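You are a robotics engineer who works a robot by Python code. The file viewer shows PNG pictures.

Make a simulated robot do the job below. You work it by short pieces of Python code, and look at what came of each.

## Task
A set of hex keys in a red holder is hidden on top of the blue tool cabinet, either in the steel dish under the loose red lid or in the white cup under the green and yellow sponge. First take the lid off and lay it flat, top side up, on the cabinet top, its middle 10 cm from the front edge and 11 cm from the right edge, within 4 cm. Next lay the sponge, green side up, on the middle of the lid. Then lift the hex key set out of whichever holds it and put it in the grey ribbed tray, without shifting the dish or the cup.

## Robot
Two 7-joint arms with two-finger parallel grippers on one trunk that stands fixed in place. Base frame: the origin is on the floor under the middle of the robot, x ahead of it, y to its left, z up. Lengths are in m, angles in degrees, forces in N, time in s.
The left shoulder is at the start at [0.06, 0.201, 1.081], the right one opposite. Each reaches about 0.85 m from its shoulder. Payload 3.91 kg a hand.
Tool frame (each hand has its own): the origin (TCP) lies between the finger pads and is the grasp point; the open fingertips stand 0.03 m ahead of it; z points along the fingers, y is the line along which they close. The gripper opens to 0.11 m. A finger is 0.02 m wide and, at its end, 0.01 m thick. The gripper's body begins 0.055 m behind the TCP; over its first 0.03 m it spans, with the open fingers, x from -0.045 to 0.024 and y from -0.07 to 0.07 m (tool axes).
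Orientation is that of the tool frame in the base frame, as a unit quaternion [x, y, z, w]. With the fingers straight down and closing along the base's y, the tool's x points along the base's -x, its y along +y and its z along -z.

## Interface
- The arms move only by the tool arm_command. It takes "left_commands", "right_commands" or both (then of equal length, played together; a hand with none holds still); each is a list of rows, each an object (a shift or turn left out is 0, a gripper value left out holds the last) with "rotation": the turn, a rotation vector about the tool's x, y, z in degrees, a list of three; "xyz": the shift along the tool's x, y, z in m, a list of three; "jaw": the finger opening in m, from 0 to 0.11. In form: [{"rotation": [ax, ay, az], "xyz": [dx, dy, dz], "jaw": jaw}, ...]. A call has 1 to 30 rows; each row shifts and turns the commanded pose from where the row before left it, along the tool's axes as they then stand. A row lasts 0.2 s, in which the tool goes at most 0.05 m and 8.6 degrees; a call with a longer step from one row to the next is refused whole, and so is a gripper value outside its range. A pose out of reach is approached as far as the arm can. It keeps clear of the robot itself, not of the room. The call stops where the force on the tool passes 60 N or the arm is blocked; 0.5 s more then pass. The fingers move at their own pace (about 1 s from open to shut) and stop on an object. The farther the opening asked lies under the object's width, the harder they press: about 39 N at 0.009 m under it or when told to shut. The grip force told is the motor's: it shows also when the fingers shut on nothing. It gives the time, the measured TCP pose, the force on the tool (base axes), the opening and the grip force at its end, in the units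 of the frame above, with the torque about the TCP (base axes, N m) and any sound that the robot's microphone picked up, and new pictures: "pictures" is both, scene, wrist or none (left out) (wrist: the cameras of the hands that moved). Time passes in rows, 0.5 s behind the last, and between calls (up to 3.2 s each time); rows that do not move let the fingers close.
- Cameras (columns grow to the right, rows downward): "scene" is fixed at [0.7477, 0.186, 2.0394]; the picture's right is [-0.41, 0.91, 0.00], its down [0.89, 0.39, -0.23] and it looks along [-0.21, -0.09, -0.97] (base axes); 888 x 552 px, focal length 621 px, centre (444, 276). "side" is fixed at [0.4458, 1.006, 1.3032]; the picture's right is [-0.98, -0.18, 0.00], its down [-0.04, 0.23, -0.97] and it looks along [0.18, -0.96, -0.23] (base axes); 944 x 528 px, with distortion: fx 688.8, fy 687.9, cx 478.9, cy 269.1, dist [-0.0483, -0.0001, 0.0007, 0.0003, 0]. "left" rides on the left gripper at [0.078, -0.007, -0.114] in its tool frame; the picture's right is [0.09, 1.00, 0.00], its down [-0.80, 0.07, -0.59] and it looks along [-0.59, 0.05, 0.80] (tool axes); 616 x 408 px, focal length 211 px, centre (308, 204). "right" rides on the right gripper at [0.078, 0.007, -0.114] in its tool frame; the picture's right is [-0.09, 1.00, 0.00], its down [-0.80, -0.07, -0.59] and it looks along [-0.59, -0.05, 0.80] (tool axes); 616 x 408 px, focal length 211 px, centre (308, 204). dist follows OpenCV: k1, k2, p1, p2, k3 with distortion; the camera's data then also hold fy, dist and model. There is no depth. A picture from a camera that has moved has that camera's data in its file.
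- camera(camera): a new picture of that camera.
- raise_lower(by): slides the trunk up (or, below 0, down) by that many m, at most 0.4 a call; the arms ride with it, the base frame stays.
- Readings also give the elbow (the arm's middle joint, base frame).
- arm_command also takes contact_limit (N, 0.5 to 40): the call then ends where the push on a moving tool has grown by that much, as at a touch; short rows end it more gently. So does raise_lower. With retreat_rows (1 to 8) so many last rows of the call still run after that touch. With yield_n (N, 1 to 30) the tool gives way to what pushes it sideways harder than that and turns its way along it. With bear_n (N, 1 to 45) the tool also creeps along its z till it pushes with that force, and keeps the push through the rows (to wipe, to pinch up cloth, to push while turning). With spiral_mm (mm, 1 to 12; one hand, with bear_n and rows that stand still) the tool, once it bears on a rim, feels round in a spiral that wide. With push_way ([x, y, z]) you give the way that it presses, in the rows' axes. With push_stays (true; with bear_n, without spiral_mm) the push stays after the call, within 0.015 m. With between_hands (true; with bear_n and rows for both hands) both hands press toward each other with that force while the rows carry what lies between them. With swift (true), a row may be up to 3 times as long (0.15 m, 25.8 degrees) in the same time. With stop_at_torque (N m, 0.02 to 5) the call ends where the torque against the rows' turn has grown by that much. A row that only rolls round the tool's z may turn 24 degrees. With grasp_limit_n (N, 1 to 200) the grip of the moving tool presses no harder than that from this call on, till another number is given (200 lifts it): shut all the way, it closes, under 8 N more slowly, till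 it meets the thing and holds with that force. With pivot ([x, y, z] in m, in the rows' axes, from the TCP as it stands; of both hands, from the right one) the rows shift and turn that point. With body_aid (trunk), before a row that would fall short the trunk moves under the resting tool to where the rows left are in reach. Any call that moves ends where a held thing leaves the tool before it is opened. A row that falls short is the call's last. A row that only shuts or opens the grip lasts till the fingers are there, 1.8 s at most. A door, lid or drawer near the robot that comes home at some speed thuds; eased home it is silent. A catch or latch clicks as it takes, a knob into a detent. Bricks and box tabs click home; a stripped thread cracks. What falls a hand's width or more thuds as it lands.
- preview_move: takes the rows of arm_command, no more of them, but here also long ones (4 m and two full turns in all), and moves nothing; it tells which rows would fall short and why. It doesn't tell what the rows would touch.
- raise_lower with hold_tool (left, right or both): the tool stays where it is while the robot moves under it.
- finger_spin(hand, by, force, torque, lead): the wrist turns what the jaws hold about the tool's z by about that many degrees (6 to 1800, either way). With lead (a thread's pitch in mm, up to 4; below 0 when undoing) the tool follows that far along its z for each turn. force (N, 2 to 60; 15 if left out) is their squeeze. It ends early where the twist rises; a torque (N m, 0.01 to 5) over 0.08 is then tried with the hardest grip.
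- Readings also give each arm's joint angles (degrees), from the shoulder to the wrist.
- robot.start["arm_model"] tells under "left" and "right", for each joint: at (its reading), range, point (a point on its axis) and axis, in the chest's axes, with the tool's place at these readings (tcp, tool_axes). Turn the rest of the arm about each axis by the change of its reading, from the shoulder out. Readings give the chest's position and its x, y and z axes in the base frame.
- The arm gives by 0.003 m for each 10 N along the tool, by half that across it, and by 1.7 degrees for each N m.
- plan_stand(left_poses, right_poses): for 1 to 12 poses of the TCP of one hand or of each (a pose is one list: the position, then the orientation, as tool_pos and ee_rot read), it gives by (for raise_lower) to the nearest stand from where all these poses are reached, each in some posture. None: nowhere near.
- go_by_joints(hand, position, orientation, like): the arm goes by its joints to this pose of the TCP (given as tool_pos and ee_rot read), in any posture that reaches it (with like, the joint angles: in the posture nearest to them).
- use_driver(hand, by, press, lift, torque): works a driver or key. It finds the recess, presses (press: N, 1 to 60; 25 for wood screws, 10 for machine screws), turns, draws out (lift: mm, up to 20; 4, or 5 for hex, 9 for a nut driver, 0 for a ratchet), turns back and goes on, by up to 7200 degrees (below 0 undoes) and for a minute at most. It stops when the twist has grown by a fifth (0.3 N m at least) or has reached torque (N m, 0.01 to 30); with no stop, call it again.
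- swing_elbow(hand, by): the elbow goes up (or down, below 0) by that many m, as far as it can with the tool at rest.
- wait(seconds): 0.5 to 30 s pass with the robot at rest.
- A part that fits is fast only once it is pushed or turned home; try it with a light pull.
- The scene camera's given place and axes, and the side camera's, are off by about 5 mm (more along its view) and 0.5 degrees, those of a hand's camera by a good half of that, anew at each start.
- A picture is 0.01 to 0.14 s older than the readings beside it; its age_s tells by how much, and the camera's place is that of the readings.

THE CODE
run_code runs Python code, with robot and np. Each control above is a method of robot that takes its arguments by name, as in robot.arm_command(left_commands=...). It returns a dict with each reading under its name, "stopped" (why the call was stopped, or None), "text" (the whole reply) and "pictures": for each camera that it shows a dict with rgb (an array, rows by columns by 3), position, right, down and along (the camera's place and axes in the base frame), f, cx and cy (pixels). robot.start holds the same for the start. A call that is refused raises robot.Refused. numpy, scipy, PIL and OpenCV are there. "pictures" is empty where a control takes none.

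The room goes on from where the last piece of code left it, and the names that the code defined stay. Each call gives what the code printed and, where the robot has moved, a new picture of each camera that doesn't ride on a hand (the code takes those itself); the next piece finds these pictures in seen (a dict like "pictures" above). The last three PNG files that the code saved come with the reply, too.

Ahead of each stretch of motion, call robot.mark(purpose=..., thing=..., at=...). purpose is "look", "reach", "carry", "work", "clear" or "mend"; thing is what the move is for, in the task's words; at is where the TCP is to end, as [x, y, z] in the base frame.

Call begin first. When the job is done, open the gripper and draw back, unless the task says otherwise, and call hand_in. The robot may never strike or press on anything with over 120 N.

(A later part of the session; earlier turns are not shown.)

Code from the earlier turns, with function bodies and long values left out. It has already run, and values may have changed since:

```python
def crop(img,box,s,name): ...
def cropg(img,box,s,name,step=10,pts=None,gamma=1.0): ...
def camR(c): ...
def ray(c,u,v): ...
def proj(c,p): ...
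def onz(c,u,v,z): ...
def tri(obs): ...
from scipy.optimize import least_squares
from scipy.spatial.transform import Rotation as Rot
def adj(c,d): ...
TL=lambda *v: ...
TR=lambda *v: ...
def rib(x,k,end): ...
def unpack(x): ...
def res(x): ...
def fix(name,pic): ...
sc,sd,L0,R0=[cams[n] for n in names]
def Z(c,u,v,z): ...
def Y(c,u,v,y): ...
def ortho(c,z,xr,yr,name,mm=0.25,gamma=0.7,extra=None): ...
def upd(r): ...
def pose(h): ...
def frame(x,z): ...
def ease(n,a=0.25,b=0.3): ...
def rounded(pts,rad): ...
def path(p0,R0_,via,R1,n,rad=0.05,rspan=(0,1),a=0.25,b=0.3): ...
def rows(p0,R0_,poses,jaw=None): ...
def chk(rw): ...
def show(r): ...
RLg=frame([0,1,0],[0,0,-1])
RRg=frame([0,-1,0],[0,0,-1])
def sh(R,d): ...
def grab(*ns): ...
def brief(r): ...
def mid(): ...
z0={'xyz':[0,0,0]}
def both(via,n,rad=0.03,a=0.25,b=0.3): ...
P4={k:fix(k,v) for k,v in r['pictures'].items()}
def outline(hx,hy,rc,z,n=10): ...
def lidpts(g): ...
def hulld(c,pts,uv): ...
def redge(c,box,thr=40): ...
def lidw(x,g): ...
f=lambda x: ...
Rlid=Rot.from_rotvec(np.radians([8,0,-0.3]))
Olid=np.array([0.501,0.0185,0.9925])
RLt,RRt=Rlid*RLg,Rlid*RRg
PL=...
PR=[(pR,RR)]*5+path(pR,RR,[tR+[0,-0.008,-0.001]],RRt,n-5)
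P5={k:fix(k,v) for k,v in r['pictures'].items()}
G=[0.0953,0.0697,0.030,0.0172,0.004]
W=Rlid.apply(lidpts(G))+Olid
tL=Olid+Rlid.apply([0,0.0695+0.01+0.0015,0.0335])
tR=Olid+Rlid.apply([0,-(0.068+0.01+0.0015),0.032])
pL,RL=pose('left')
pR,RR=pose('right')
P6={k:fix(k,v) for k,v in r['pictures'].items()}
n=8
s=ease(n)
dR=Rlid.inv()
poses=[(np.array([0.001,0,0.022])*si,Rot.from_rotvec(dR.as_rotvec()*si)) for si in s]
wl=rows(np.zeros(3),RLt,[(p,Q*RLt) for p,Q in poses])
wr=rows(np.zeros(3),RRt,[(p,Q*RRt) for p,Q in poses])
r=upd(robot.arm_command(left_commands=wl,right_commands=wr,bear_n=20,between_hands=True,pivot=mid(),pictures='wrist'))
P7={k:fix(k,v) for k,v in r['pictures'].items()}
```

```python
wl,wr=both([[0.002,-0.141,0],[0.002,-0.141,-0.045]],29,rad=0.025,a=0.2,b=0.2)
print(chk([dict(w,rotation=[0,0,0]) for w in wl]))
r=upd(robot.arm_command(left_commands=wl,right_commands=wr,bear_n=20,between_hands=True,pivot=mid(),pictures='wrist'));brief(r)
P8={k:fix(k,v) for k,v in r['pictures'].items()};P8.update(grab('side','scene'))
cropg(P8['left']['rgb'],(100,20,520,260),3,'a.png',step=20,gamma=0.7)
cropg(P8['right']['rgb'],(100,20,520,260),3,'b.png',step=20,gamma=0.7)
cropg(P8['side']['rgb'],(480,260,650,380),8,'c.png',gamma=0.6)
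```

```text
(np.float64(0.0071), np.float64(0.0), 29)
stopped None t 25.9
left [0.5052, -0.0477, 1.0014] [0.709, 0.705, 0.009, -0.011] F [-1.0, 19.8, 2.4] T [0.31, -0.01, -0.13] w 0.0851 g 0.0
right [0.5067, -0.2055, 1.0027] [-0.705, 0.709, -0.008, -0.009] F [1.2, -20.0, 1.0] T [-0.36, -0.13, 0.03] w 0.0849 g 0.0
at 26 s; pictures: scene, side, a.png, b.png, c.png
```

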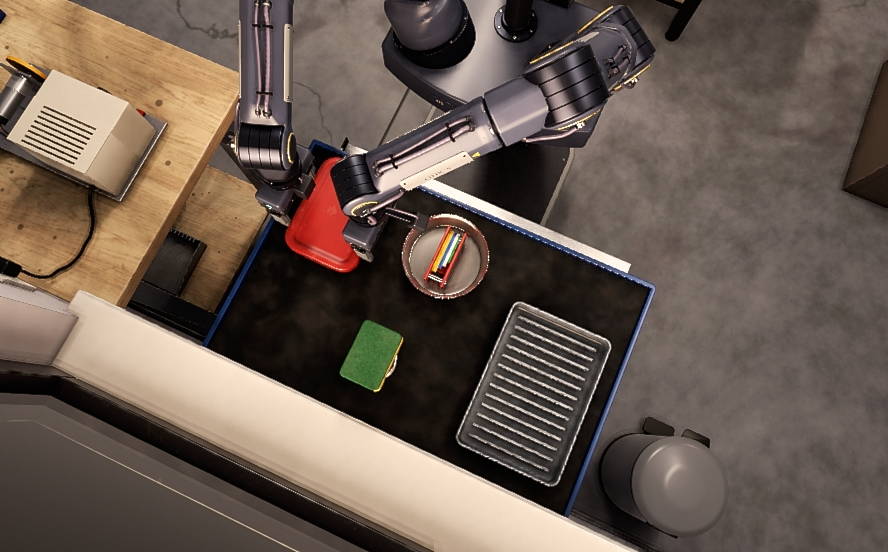

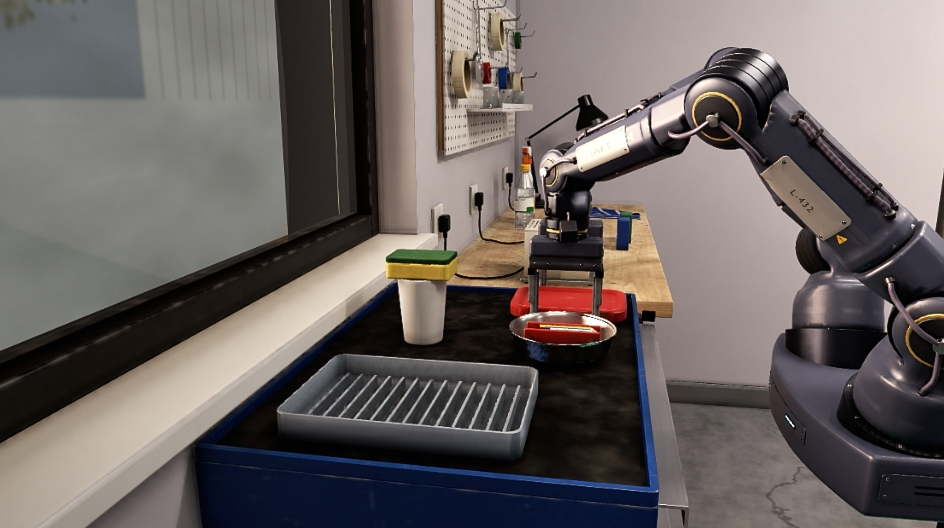

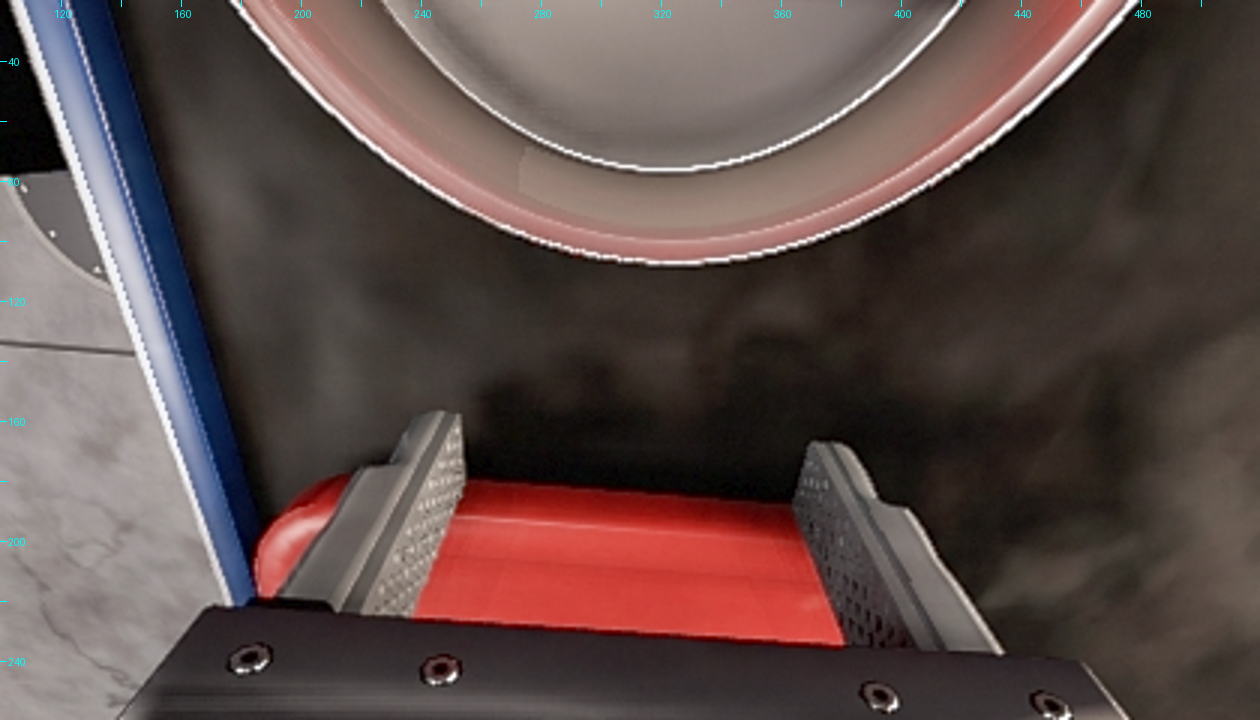

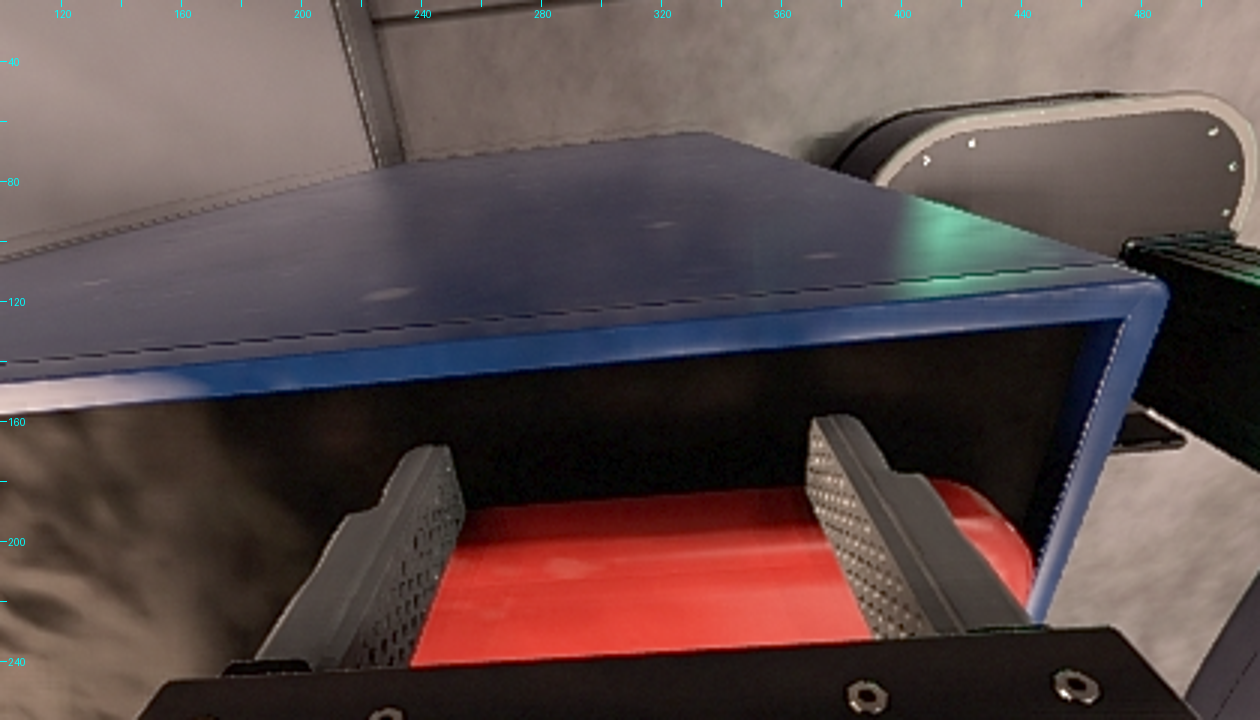

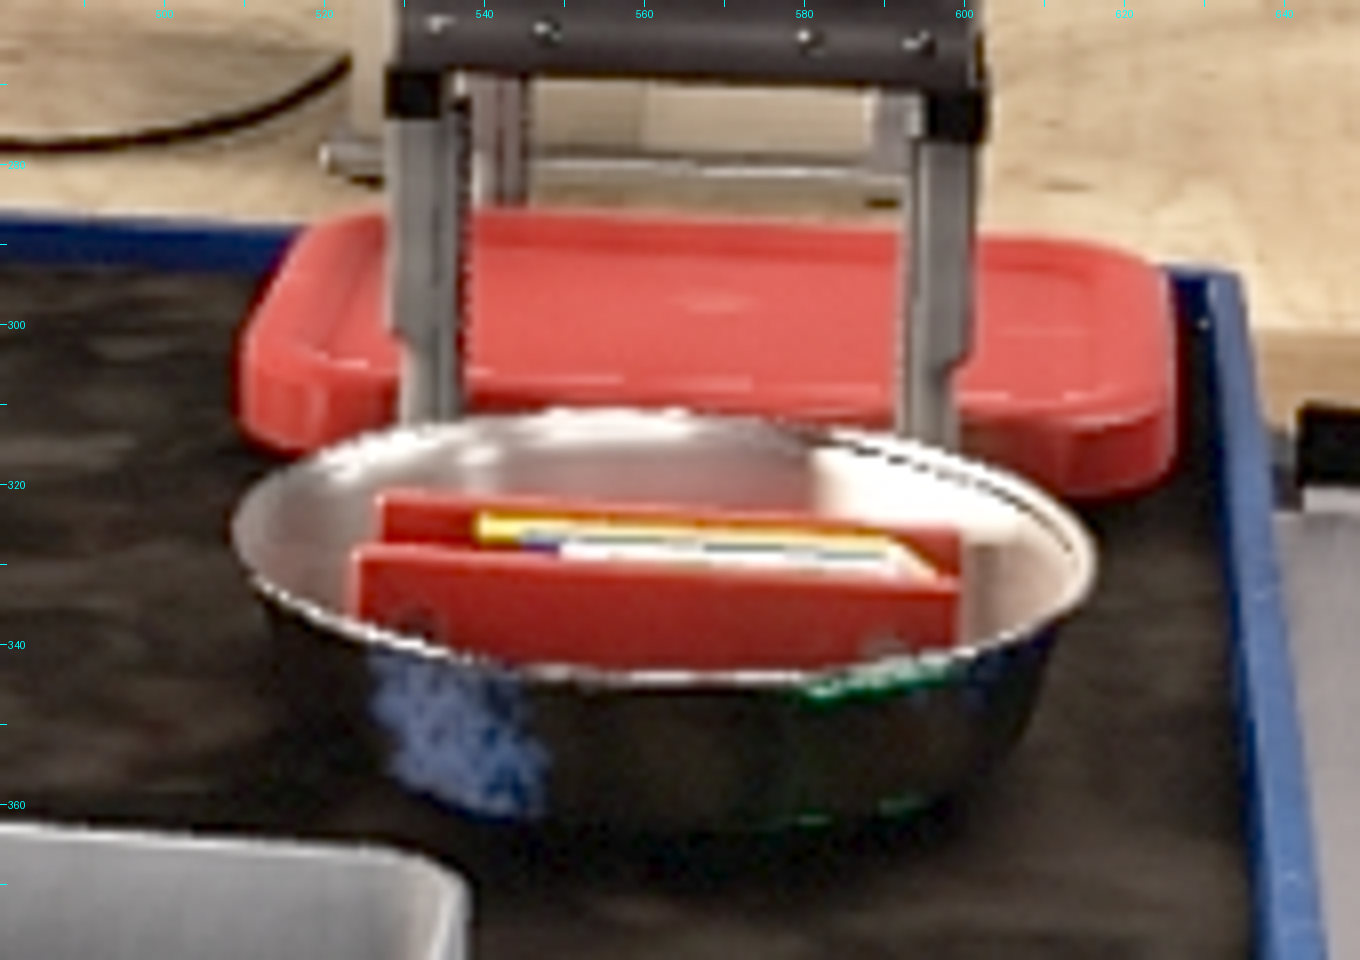

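```python
print('tab',[Y(P6['side'],630.5,332.5,y) for y in (0.0,0.02,0.04)])
e1=redge(P8['scene'],(280,205,365,280),60); w=np.array([onz(P8['scene'],u,v,0.98) for u,v in e1]); e1=e1[(w[:,0]>0.585)]
e2=redge(P8['side'],(500,280,640,326),55); e2=e2[((e2[:,1]<312)&(e2[:,0]<526))|(e2[:,0]>612)]
print(len(e1),len(e2))
def lf(x): return np.r_[x[:3],0,0,x[3]]
f=lambda x: np.concatenate([hulld(c,lidw(lf(x),G),e) for c,e in [(P8['scene'],e1),(P8['side'],e2)]]+[[(x[1]+0.1266)/0.001,x[3]/0.02]])
s2=least_squares(f,[0.505,-0.1266,0.968,0],x_scale=0.01,loss='soft_l1',f_scale=0.5); print(s2.x,np.std(s2.fun))
c=P8['right']
for z in (0.968,0.97,0.972,0.975): print(z,'outer corner',Z(c,488,114,z),'inner',Z(c,475,125,z),'| P4',Z(P4['right'],503,65.5,z))
print(tri([(c,475.5,125.5),(P4['right'],503.5,66),(R0,244.7,133.3),(sc,315.5,144.5)]))
print(tri([(c,461,127.5),(P4['right'],487,68.5),(R0,247,134)]))
cropg(c['rgb'],(400,90,510,230),7,'a.png',gamma=0.5)
cropg(P4['right']['rgb'],(430,30,540,130),7,'b.png',gamma=0.5)
cropg(P8['scene']['rgb'],(275,130,400,280),6,'c.png',gamma=0.6,pts=proj(P8['scene'],lidw(lf(s2.x),G)[:40])-.5)
```

```text
tab [array([0.4032, 0.    , 0.9717]), array([0.4041, 0.02  , 0.9782]), array([0.405 , 0.04  , 0.9848])]
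24 22
[ 0.5033 -0.1273  0.9716 -0.0076] 3.763378477831108
0.968 outer corner [ 0.3918 -0.237   0.968 ] inner [ 0.3975 -0.2307  0.968 ] | P4 [ 0.397  -0.2306  0.968 ]
0.97 outer corner [ 0.3933 -0.2376  0.97  ] inner [ 0.399  -0.2314  0.97  ] | P4 [ 0.3985 -0.2308  0.97  ]
0.972 outer corner [ 0.3949 -0.2381  0.972 ] inner [ 0.4005 -0.232   0.972 ] | P4 [ 0.4001 -0.2311  0.972 ]
0.975 outer corner [ 0.3972 -0.239   0.975 ] inner [ 0.4027 -0.233   0.975 ] | P4 [ 0.4024 -0.2314  0.975 ]
(array([ 0.3976, -0.2316,  0.9689]), [array([ 1.3, -1. ]), array([ 1., -2.]), array([0.6, 0.5]), array([0.5, 0. ])])
(array([ 0.4011, -0.2295,  0.9617]), [array([ 2.4, -2.1]), array([-0.1, -0.1]), array([0.9, 0.4])])
at 26 s; pictures: a.png, b.png, c.png
```

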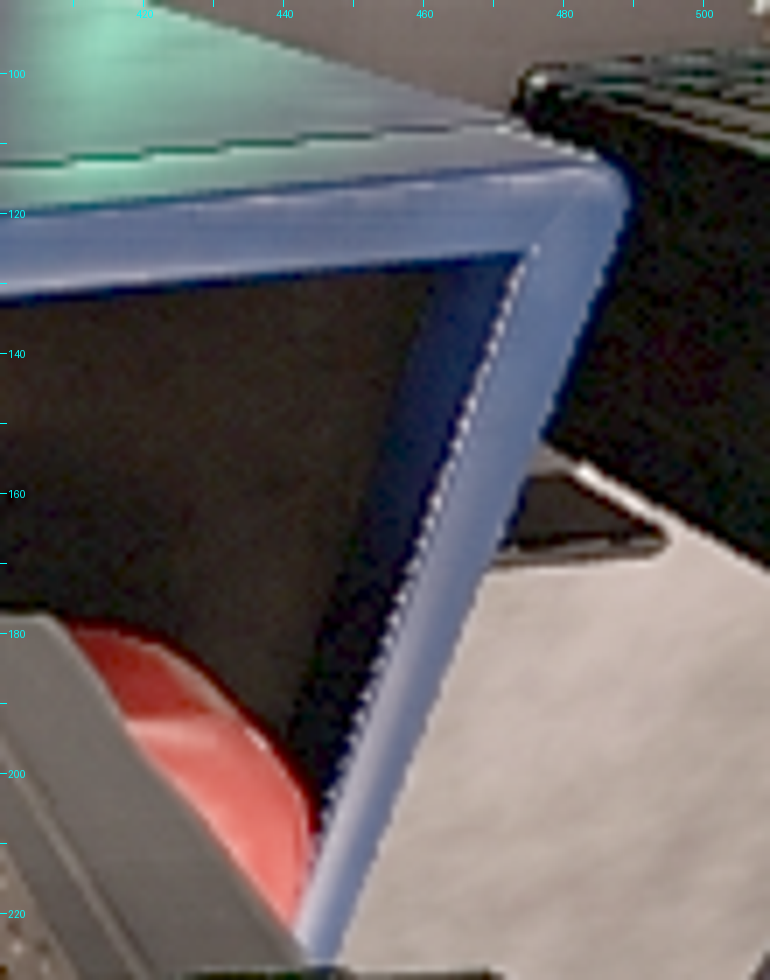

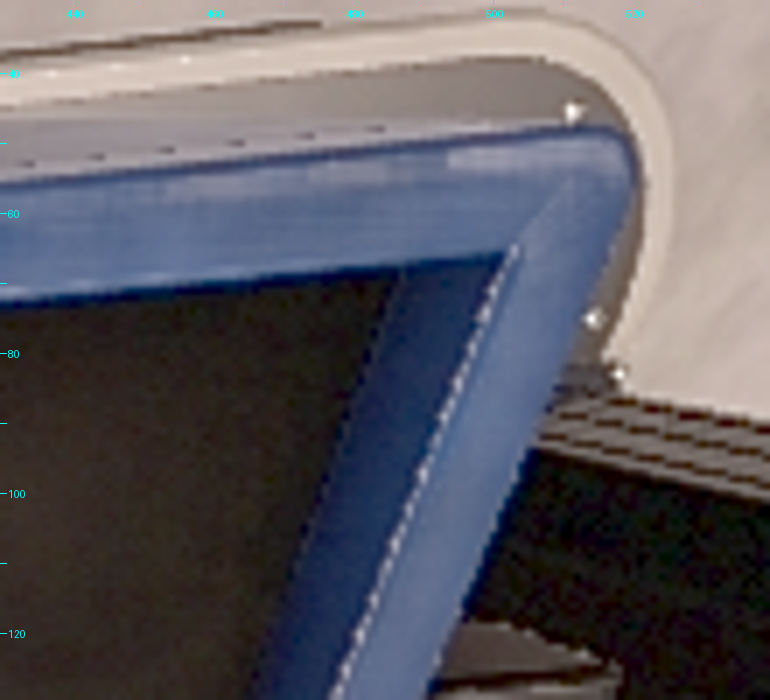

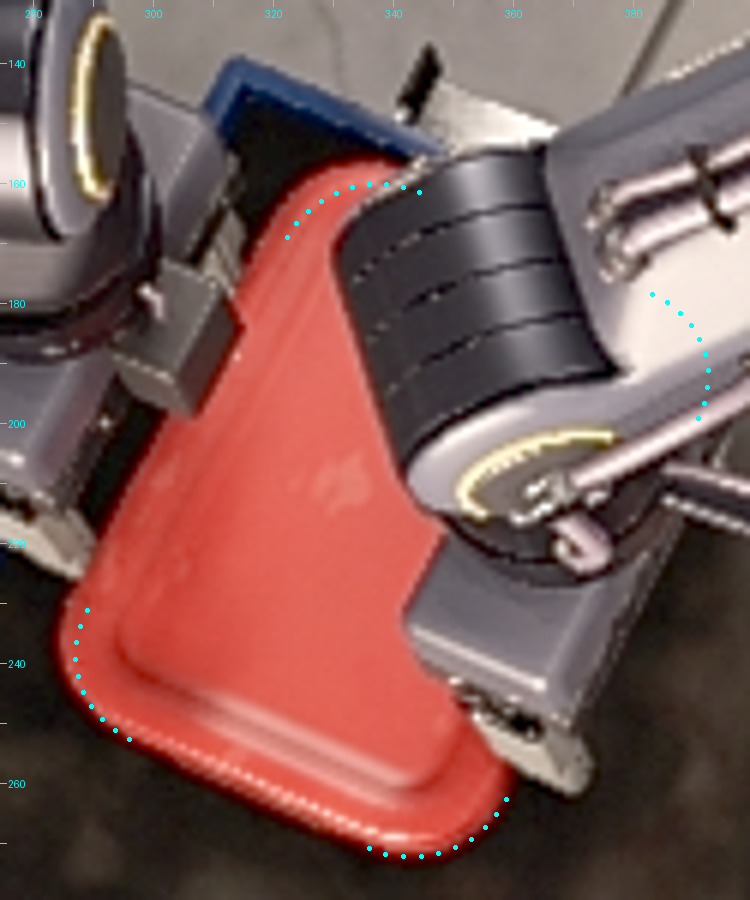

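```python
robot.mark(purpose='clear',thing='red lid',at=[0.506,-0.212,1.002])
st=[0.002,0.003,0.003,0.002]
wl=[sh(RLg,[0,d+0.0005,0]) for d in st]; wr=[sh(RRg,[0,-d,0]) for d in st]
r=upd(robot.arm_command(left_commands=wl,right_commands=wr,pictures='wrist'));brief(r)
P9={k:fix(k,v) for k,v in r['pictures'].items()};P9.update(grab('side','scene'))
cropg(P9['right']['rgb'],(100,20,520,260),3,'b.png',step=20,gamma=0.7)
cropg(P9['side']['rgb'],(480,260,650,380),8,'c.png',gamma=0.6)
pL,RL=pose('left');pR,RR=pose('right')
def tilted(t): t=np.radians(t); return frame([-np.cos(t),0,-np.sin(t)],[np.sin(t),0,-np.cos(t)])
SP=np.array([0.711,0.047,1.075])
def spose(t):
    Rt=tilted(t); z=Rt.apply([0,0,1]); tipz=1.066+0.01*np.sin(np.radians(t))
    tip=np.array([SP[0]+(1.079-tipz)*np.tan(np.radians(t)),SP[1],tipz]); return tip-0.03*z,Rt
for t in (15,20,25,30,35):
    g,Rt=spose(t); z=Rt.apply([0,0,1])
    PL=path(pL,RL,[pL+[0,0.004,0.11],g-0.075*z,g],Rt,20,rad=0.06,rspan=(0.15,0.85))
    wl=rows(pL,RL,PL); pv=robot.preview_move(left_commands=wl+[sh(Rt,[-0.005,0,0.03])]); print(t,g,chk(wl),pv['text'])
```

```text
stopped None t 27.8
left [0.5036, -0.0435, 1.0018] [0.708, 0.706, 0.001, -0.003] F [0.4, 0.0, -0.9] T [0.01, 0.03, 0.01] w 0.0851 g 0.1
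right [0.5061, -0.2059, 1.0034] [0.708, -0.706, -0.001, 0.002] F [-0.4, -0.7, 0.2] T [0.03, -0.01, 0.02] w 0.0849 g 0.1
15 [0.706  0.047  1.0976] (np.float64(0.0222), np.float64(7.59), 20) left hand would fall short: row 21 (row 21: joint 4 at its end (1 is at the shoulder); short by 0.011 m and 0.0 degrees; the last pose is in reach with the trunk moved by 0.05 m; with body_aid the robot looks for a place from which the rows are in reach)
20 [0.7042 0.047  1.0976] (np.float64(0.0219), np.float64(7.65), 20) every row is in reach
25 [0.7024 0.047  1.0974] (np.float64(0.0216), np.float64(7.73), 20) every row is in reach
30 [0.7006 0.047  1.097 ] (np.float64(0.0212), np.float64(7.83), 20) every row is in reach
35 [0.6989 0.047  1.0963] (np.float64(0.0209), np.float64(7.95), 20) every row is in reach
at 28 s; pictures: scene, side, b.png, c.png
```

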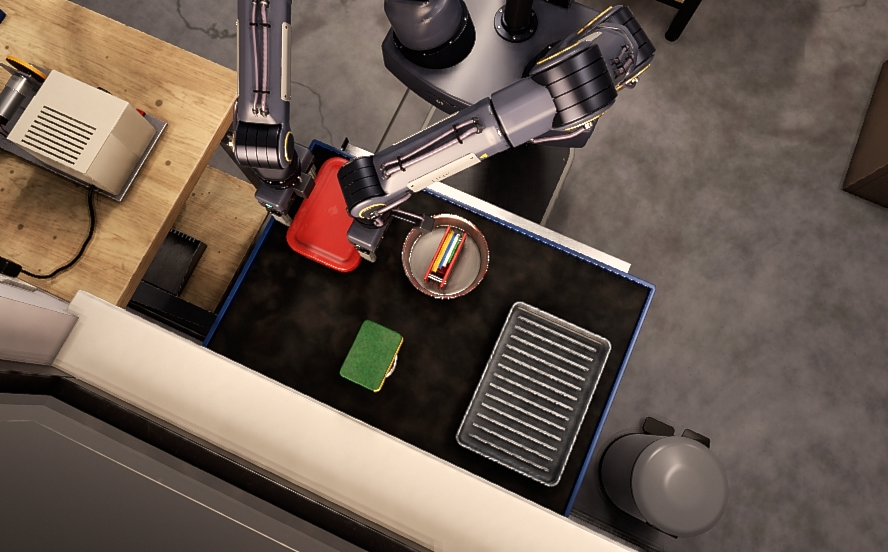

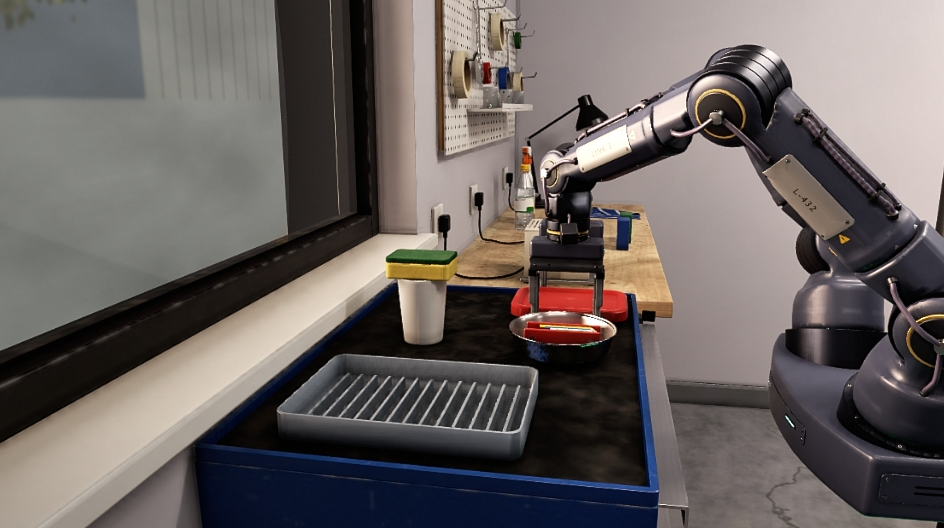

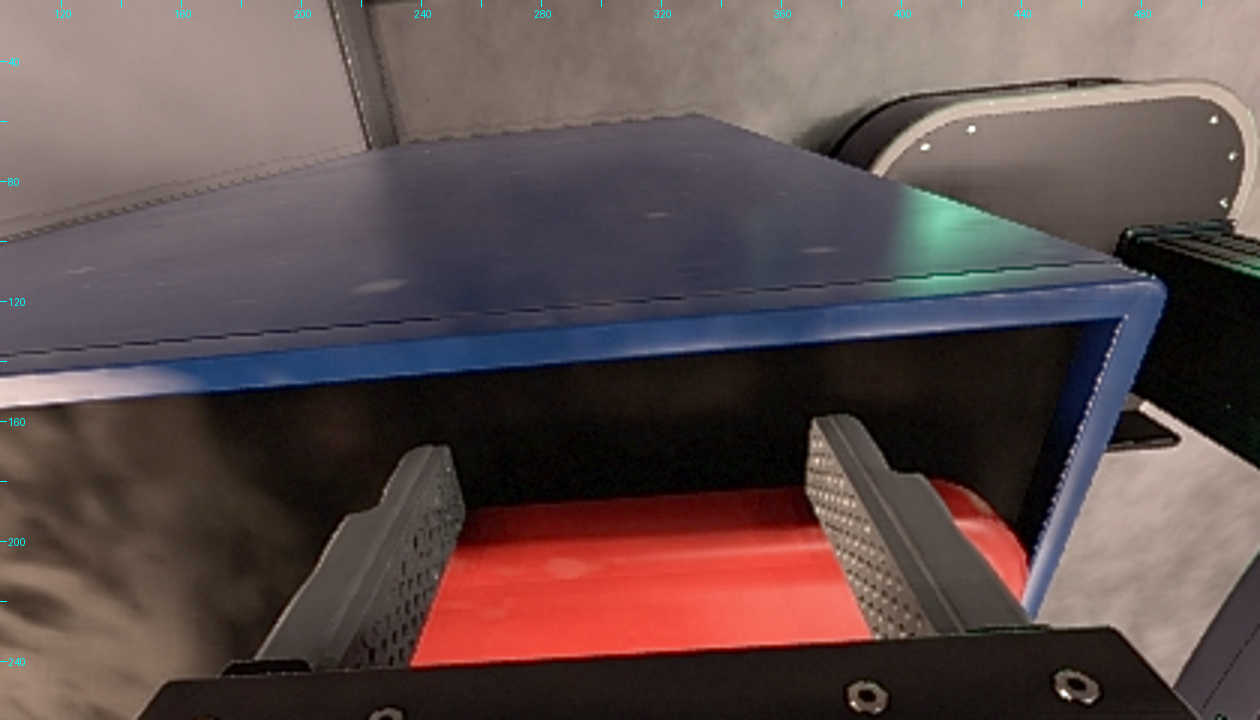

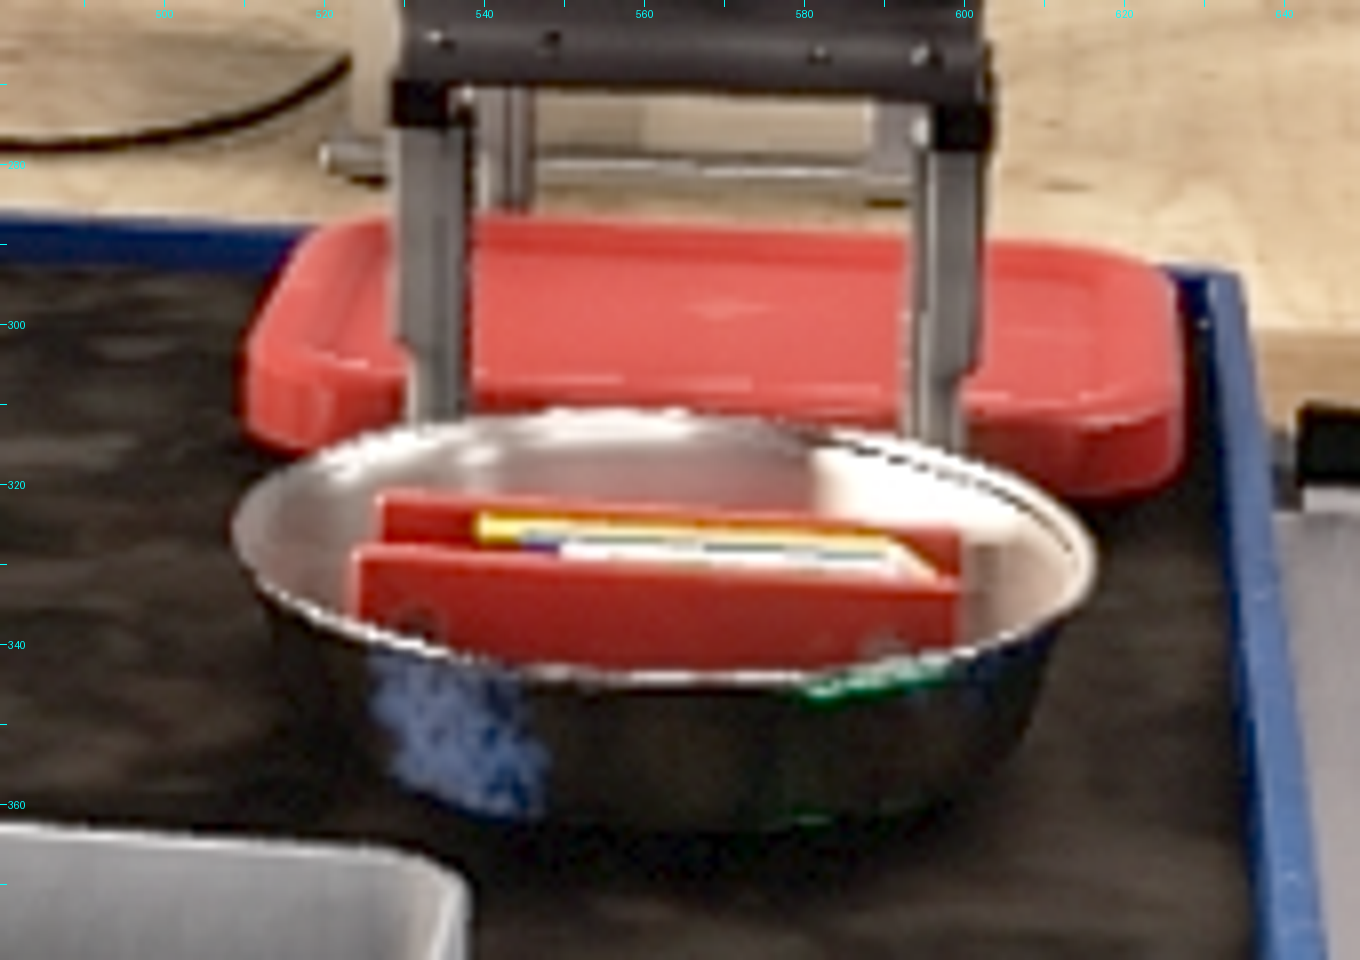

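```python
g,Rs=spose(25); z=Rs.apply([0,0,1]); n=21
PL=path(pL,RL,[pL+[0,0.007,0.008],pL+[0.003,0.014,0.11],g-0.075*z,g],Rs,n,rad=[0.005,0.06,0.06],rspan=(0.19,0.86),a=0.25,b=0.35)
PR=path(pR,RR,[pR+[0,-0.008,0.008],pR+[-0.005,-0.025,0.06],[0.42,-0.31,1.13]],RR,12,rad=[0.005,0.04],a=0.4,b=0.4); PR+=[PR[-1]]*(n-12)
wl=rows(pL,RL,PL,jaw={6:0.094}); wr=rows(pR,RR,PR); print(chk(wl),chk(wr))
for p,Q in PL:
    t=np.array([p+Q.apply([a,b,0.03]) for a in(-.01,.01) for b in(-.057,.057)]); print(np.round(p,3),round(t[:,2].min(),3),round(t[:,0].max(),3),round(np.degrees((Q.inv()*Rs).magnitude()),1))
pv=robot.preview_move(left_commands=wl,right_commands=wr); print(pv['text'])
assert pv['text'].startswith('every')
robot.mark(purpose='reach',thing='green and yellow sponge',at=[float(v) for v in g])
r=upd(robot.arm_command(left_commands=wl,right_commands=wr,pictures='wrist'));brief(r)
PA={k:fix(k,v) for k,v in r['pictures'].items()};PA.update(grab('side','scene'))
cropg(PA['left']['rgb'],(100,20,520,260),3,'a.png',step=20,gamma=0.7)
cropg(PA['side']['rgb'],(360,200,500,350),7,'b.png',gamma=0.7)
ortho(PA['scene'],0.985,(0.37,0.63),(-0.26,0.0),'c.png')
```

```text
(np.float64(0.0209), np.float64(7.73), 21) (np.float64(0.0228), np.float64(0.0), 21)
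[ 0.504 -0.041  1.004] 0.974 0.561 92.9
[ 0.504 -0.037  1.012] 0.982 0.561 92.9
[ 0.504 -0.035  1.026] 0.996 0.561 92.9
[ 0.505 -0.034  1.044] 1.014 0.562 92.9
[ 0.505 -0.033  1.064] 1.034 0.563 90.8
[ 0.509 -0.03   1.084] 1.053 0.568 85.0
[ 0.518 -0.025  1.102] 1.069 0.578 77.4
[ 0.533 -0.018  1.116] 1.081 0.592 69.7
[ 0.549 -0.01   1.125] 1.09 0.608 61.9
[ 0.567 -0.001  1.132] 1.095 0.624 54.2
[0.585 0.007 1.138] 1.101 0.639 46.5
[0.604 0.016 1.143] 1.107 0.653 38.7
[0.622 0.024 1.149] 1.113 0.667 31.0
[0.641 0.032 1.152] 1.117 0.681 23.3
[0.66  0.039 1.149] 1.115 0.694 15.5
[0.676 0.044 1.14 ] 1.107 0.704 7.9
[0.687 0.046 1.127] 1.095 0.71 2.1
[0.694 0.047 1.115] 1.084 0.716 0.0
[0.699 0.047 1.105] 1.074 0.72 0.0
[0.701 0.047 1.099] 1.068 0.723 0.0
[0.702 0.047 1.097] 1.066 0.724 0.0
every row is in reach
stopped None t 32.8
left [0.7018, 0.0466, 1.0978] [0.003, 0.977, -0.002, 0.215] F [-0.9, 0.6, 0.1] T [0.0, 0.0, 0.03] w 0.0941 g 0.0
right [0.4198, -0.3111, 1.1298] [0.708, -0.706, -0.001, 0.002] F [0.1, 0.5, 0.4] T [-0.01, 0.01, 0.0] w 0.0849 g 0.1
at 33 s; pictures: scene, side, a.png, b.png, c.png
```

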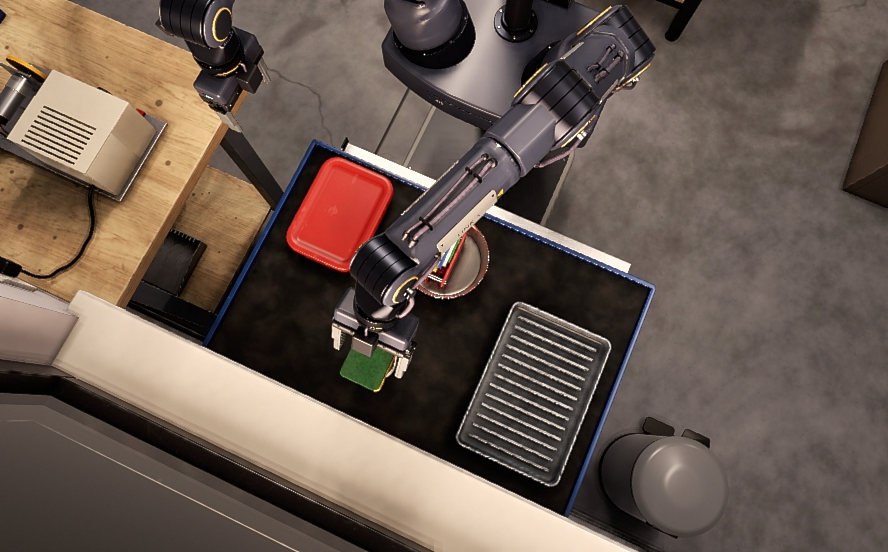

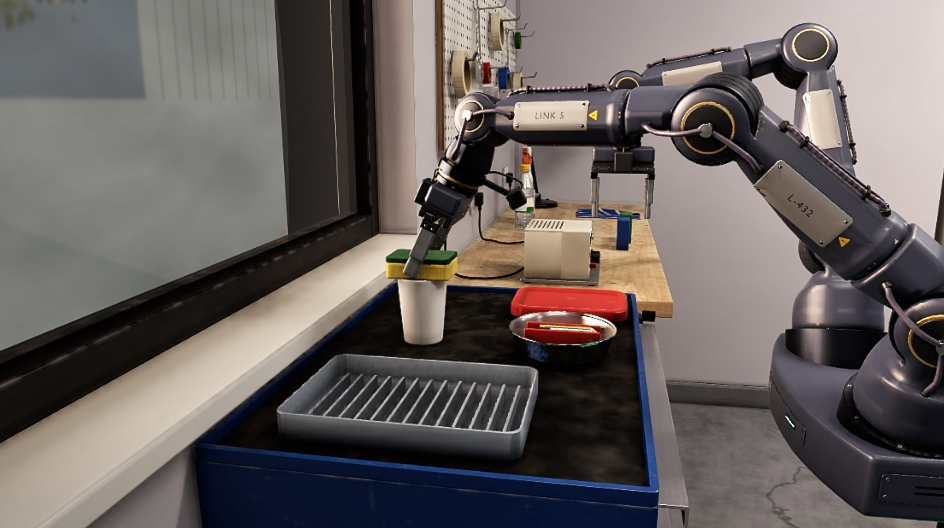

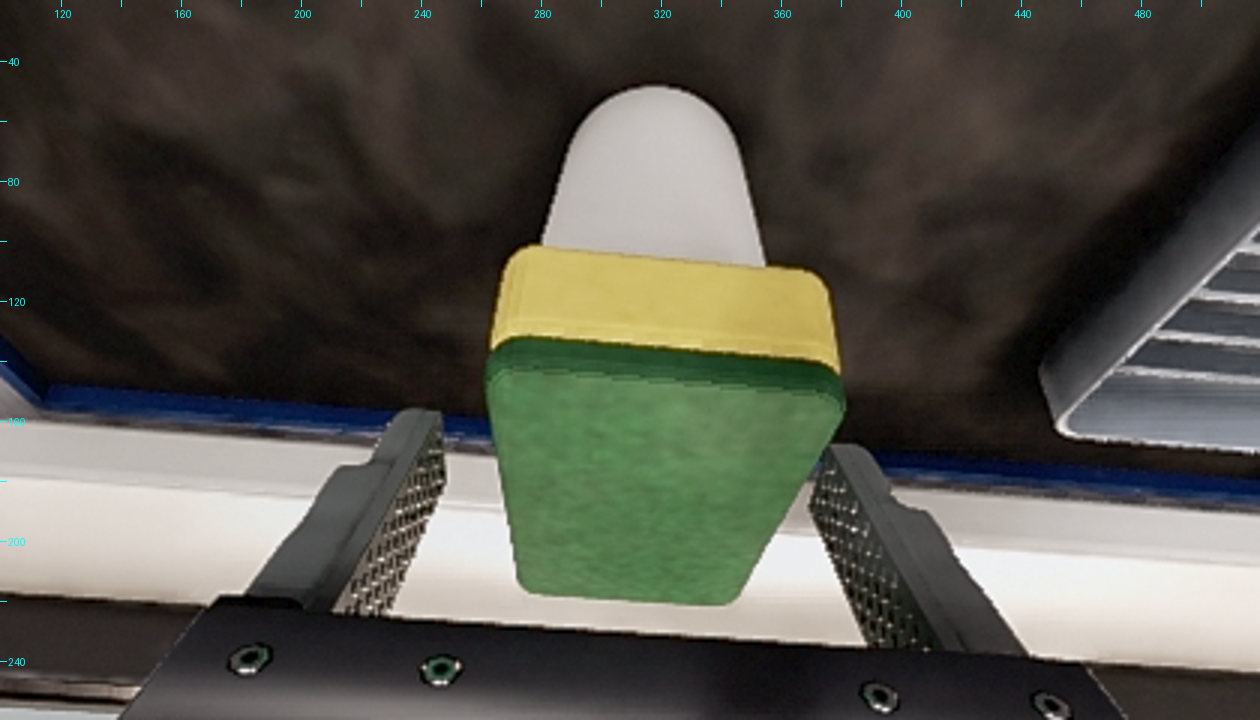

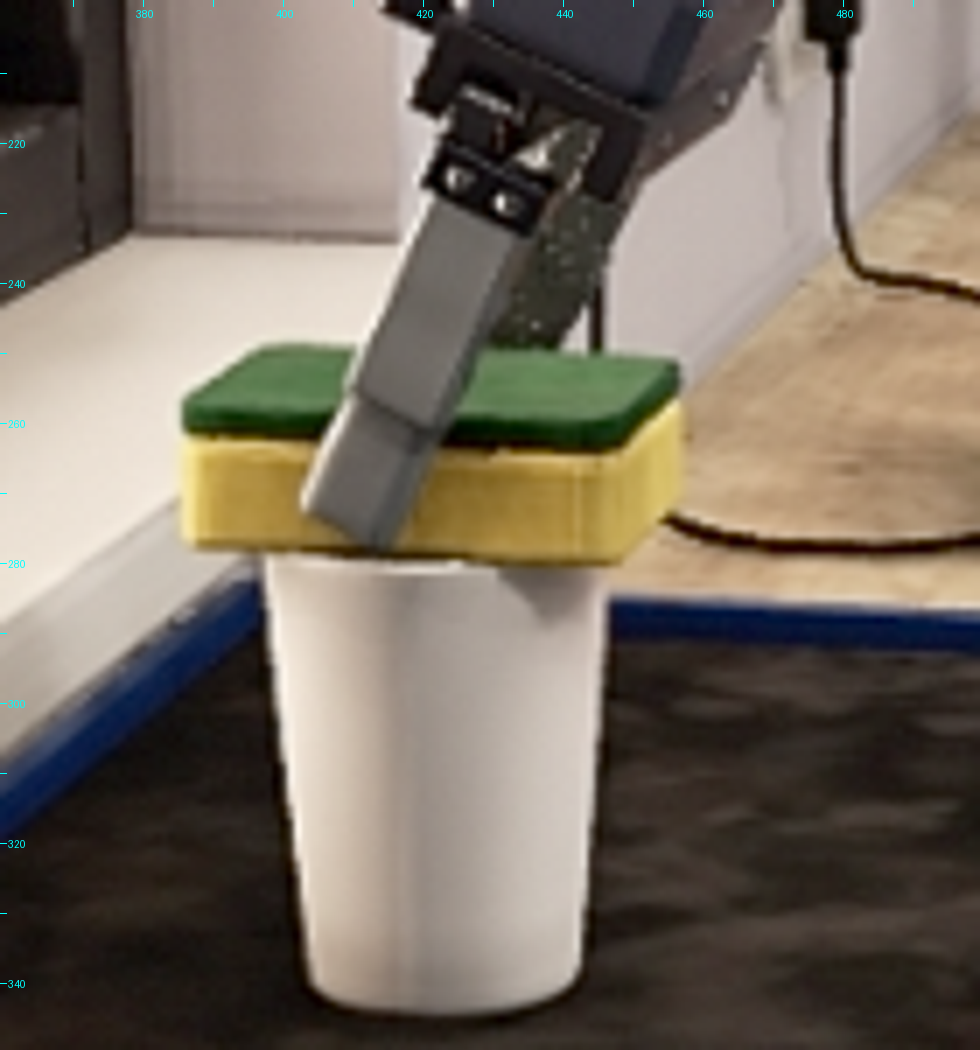

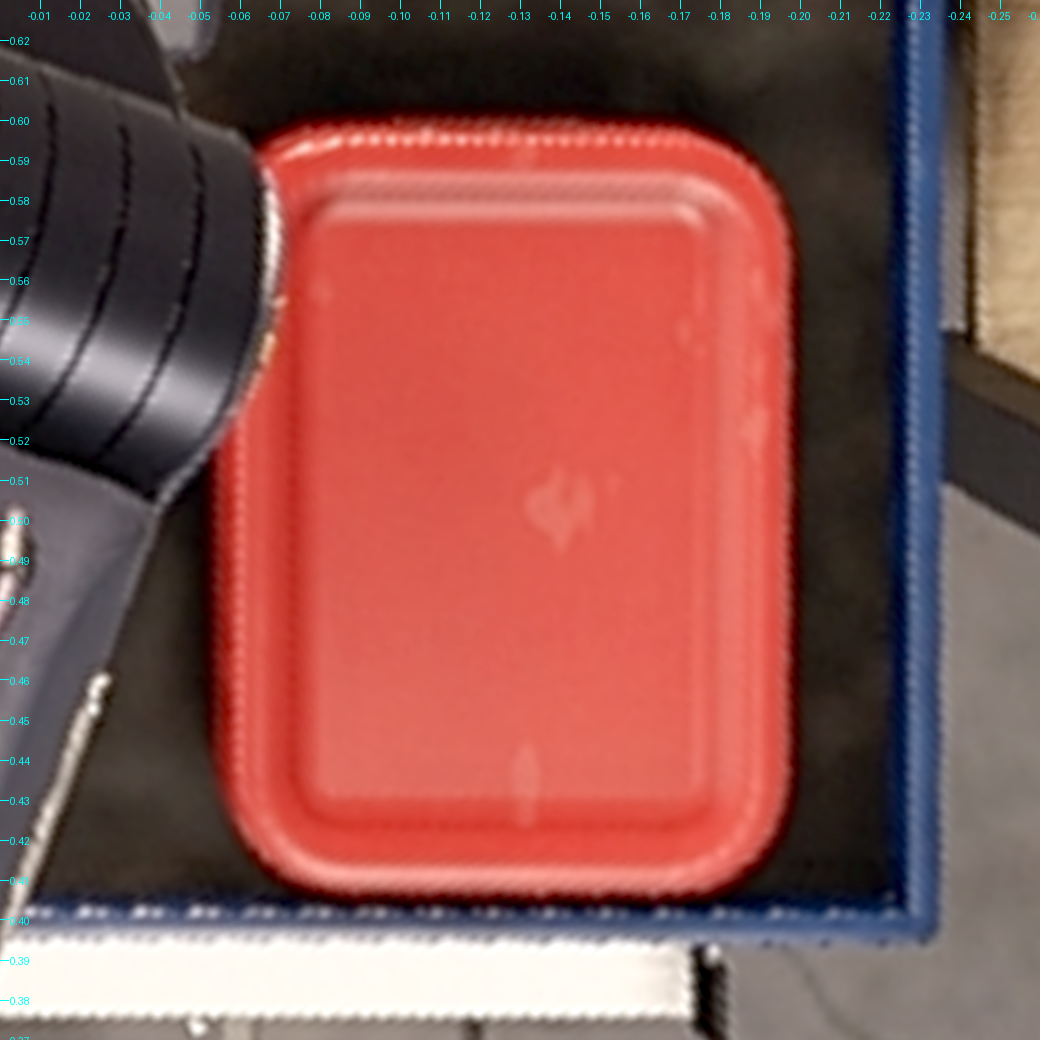

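```python
c=PA['left']
a,b=Z(c,265,180,1.089),Z(c,367,180,1.089); print(a,b,(a+b)/2, Z(c,308,219.5,1.09),Z(c,320,145,1.09),Z(c,320,104.5,1.06))
pL,RL=pose('left'); dy=(a+b)[1]/2-pL[1]; print(dy)
w=[sh(RL,[0,float(np.clip(dy,-0.004,0.004)),0])] if abs(dy)>0.0012 else []
r=upd(robot.arm_command(left_commands=w+[{'jaw':0.0}],grasp_limit_n=8,pictures='wrist'));brief(r)
PB={k:fix(k,v) for k,v in r['pictures'].items()};PB.update(grab('side'))
cropg(PB['left']['rgb'],(100,20,520,260),3,'a.png',step=20,gamma=0.7)
cropg(PB['side']['rgb'],(360,200,500,350),7,'b.png',gamma=0.7)
```

```text
[0.7028 0.0182 1.089 ] [0.6946 0.0828 1.089 ] [0.6987 0.0505 1.089 ] [0.7582 0.0503 1.09  ] [0.6667 0.0496 1.09  ] [0.6658 0.0492 1.06  ]
0.0039047363817325334
stopped None t 37.2
left [0.7016, 0.0506, 1.0987] [0.002, 0.976, -0.001, 0.217] F [0.7, 0.5, 1.0] T [0.09, 0.03, 0.03] w 0.0515 g 4.7
right [0.4198, -0.3111, 1.1298] [0.708, -0.706, -0.001, 0.002] F [-0.4, 0.6, 0.1] T [0.0, 0.0, -0.01] w 0.0849 g 0.1
at 37 s; pictures: scene, side, a.png, b.png
```

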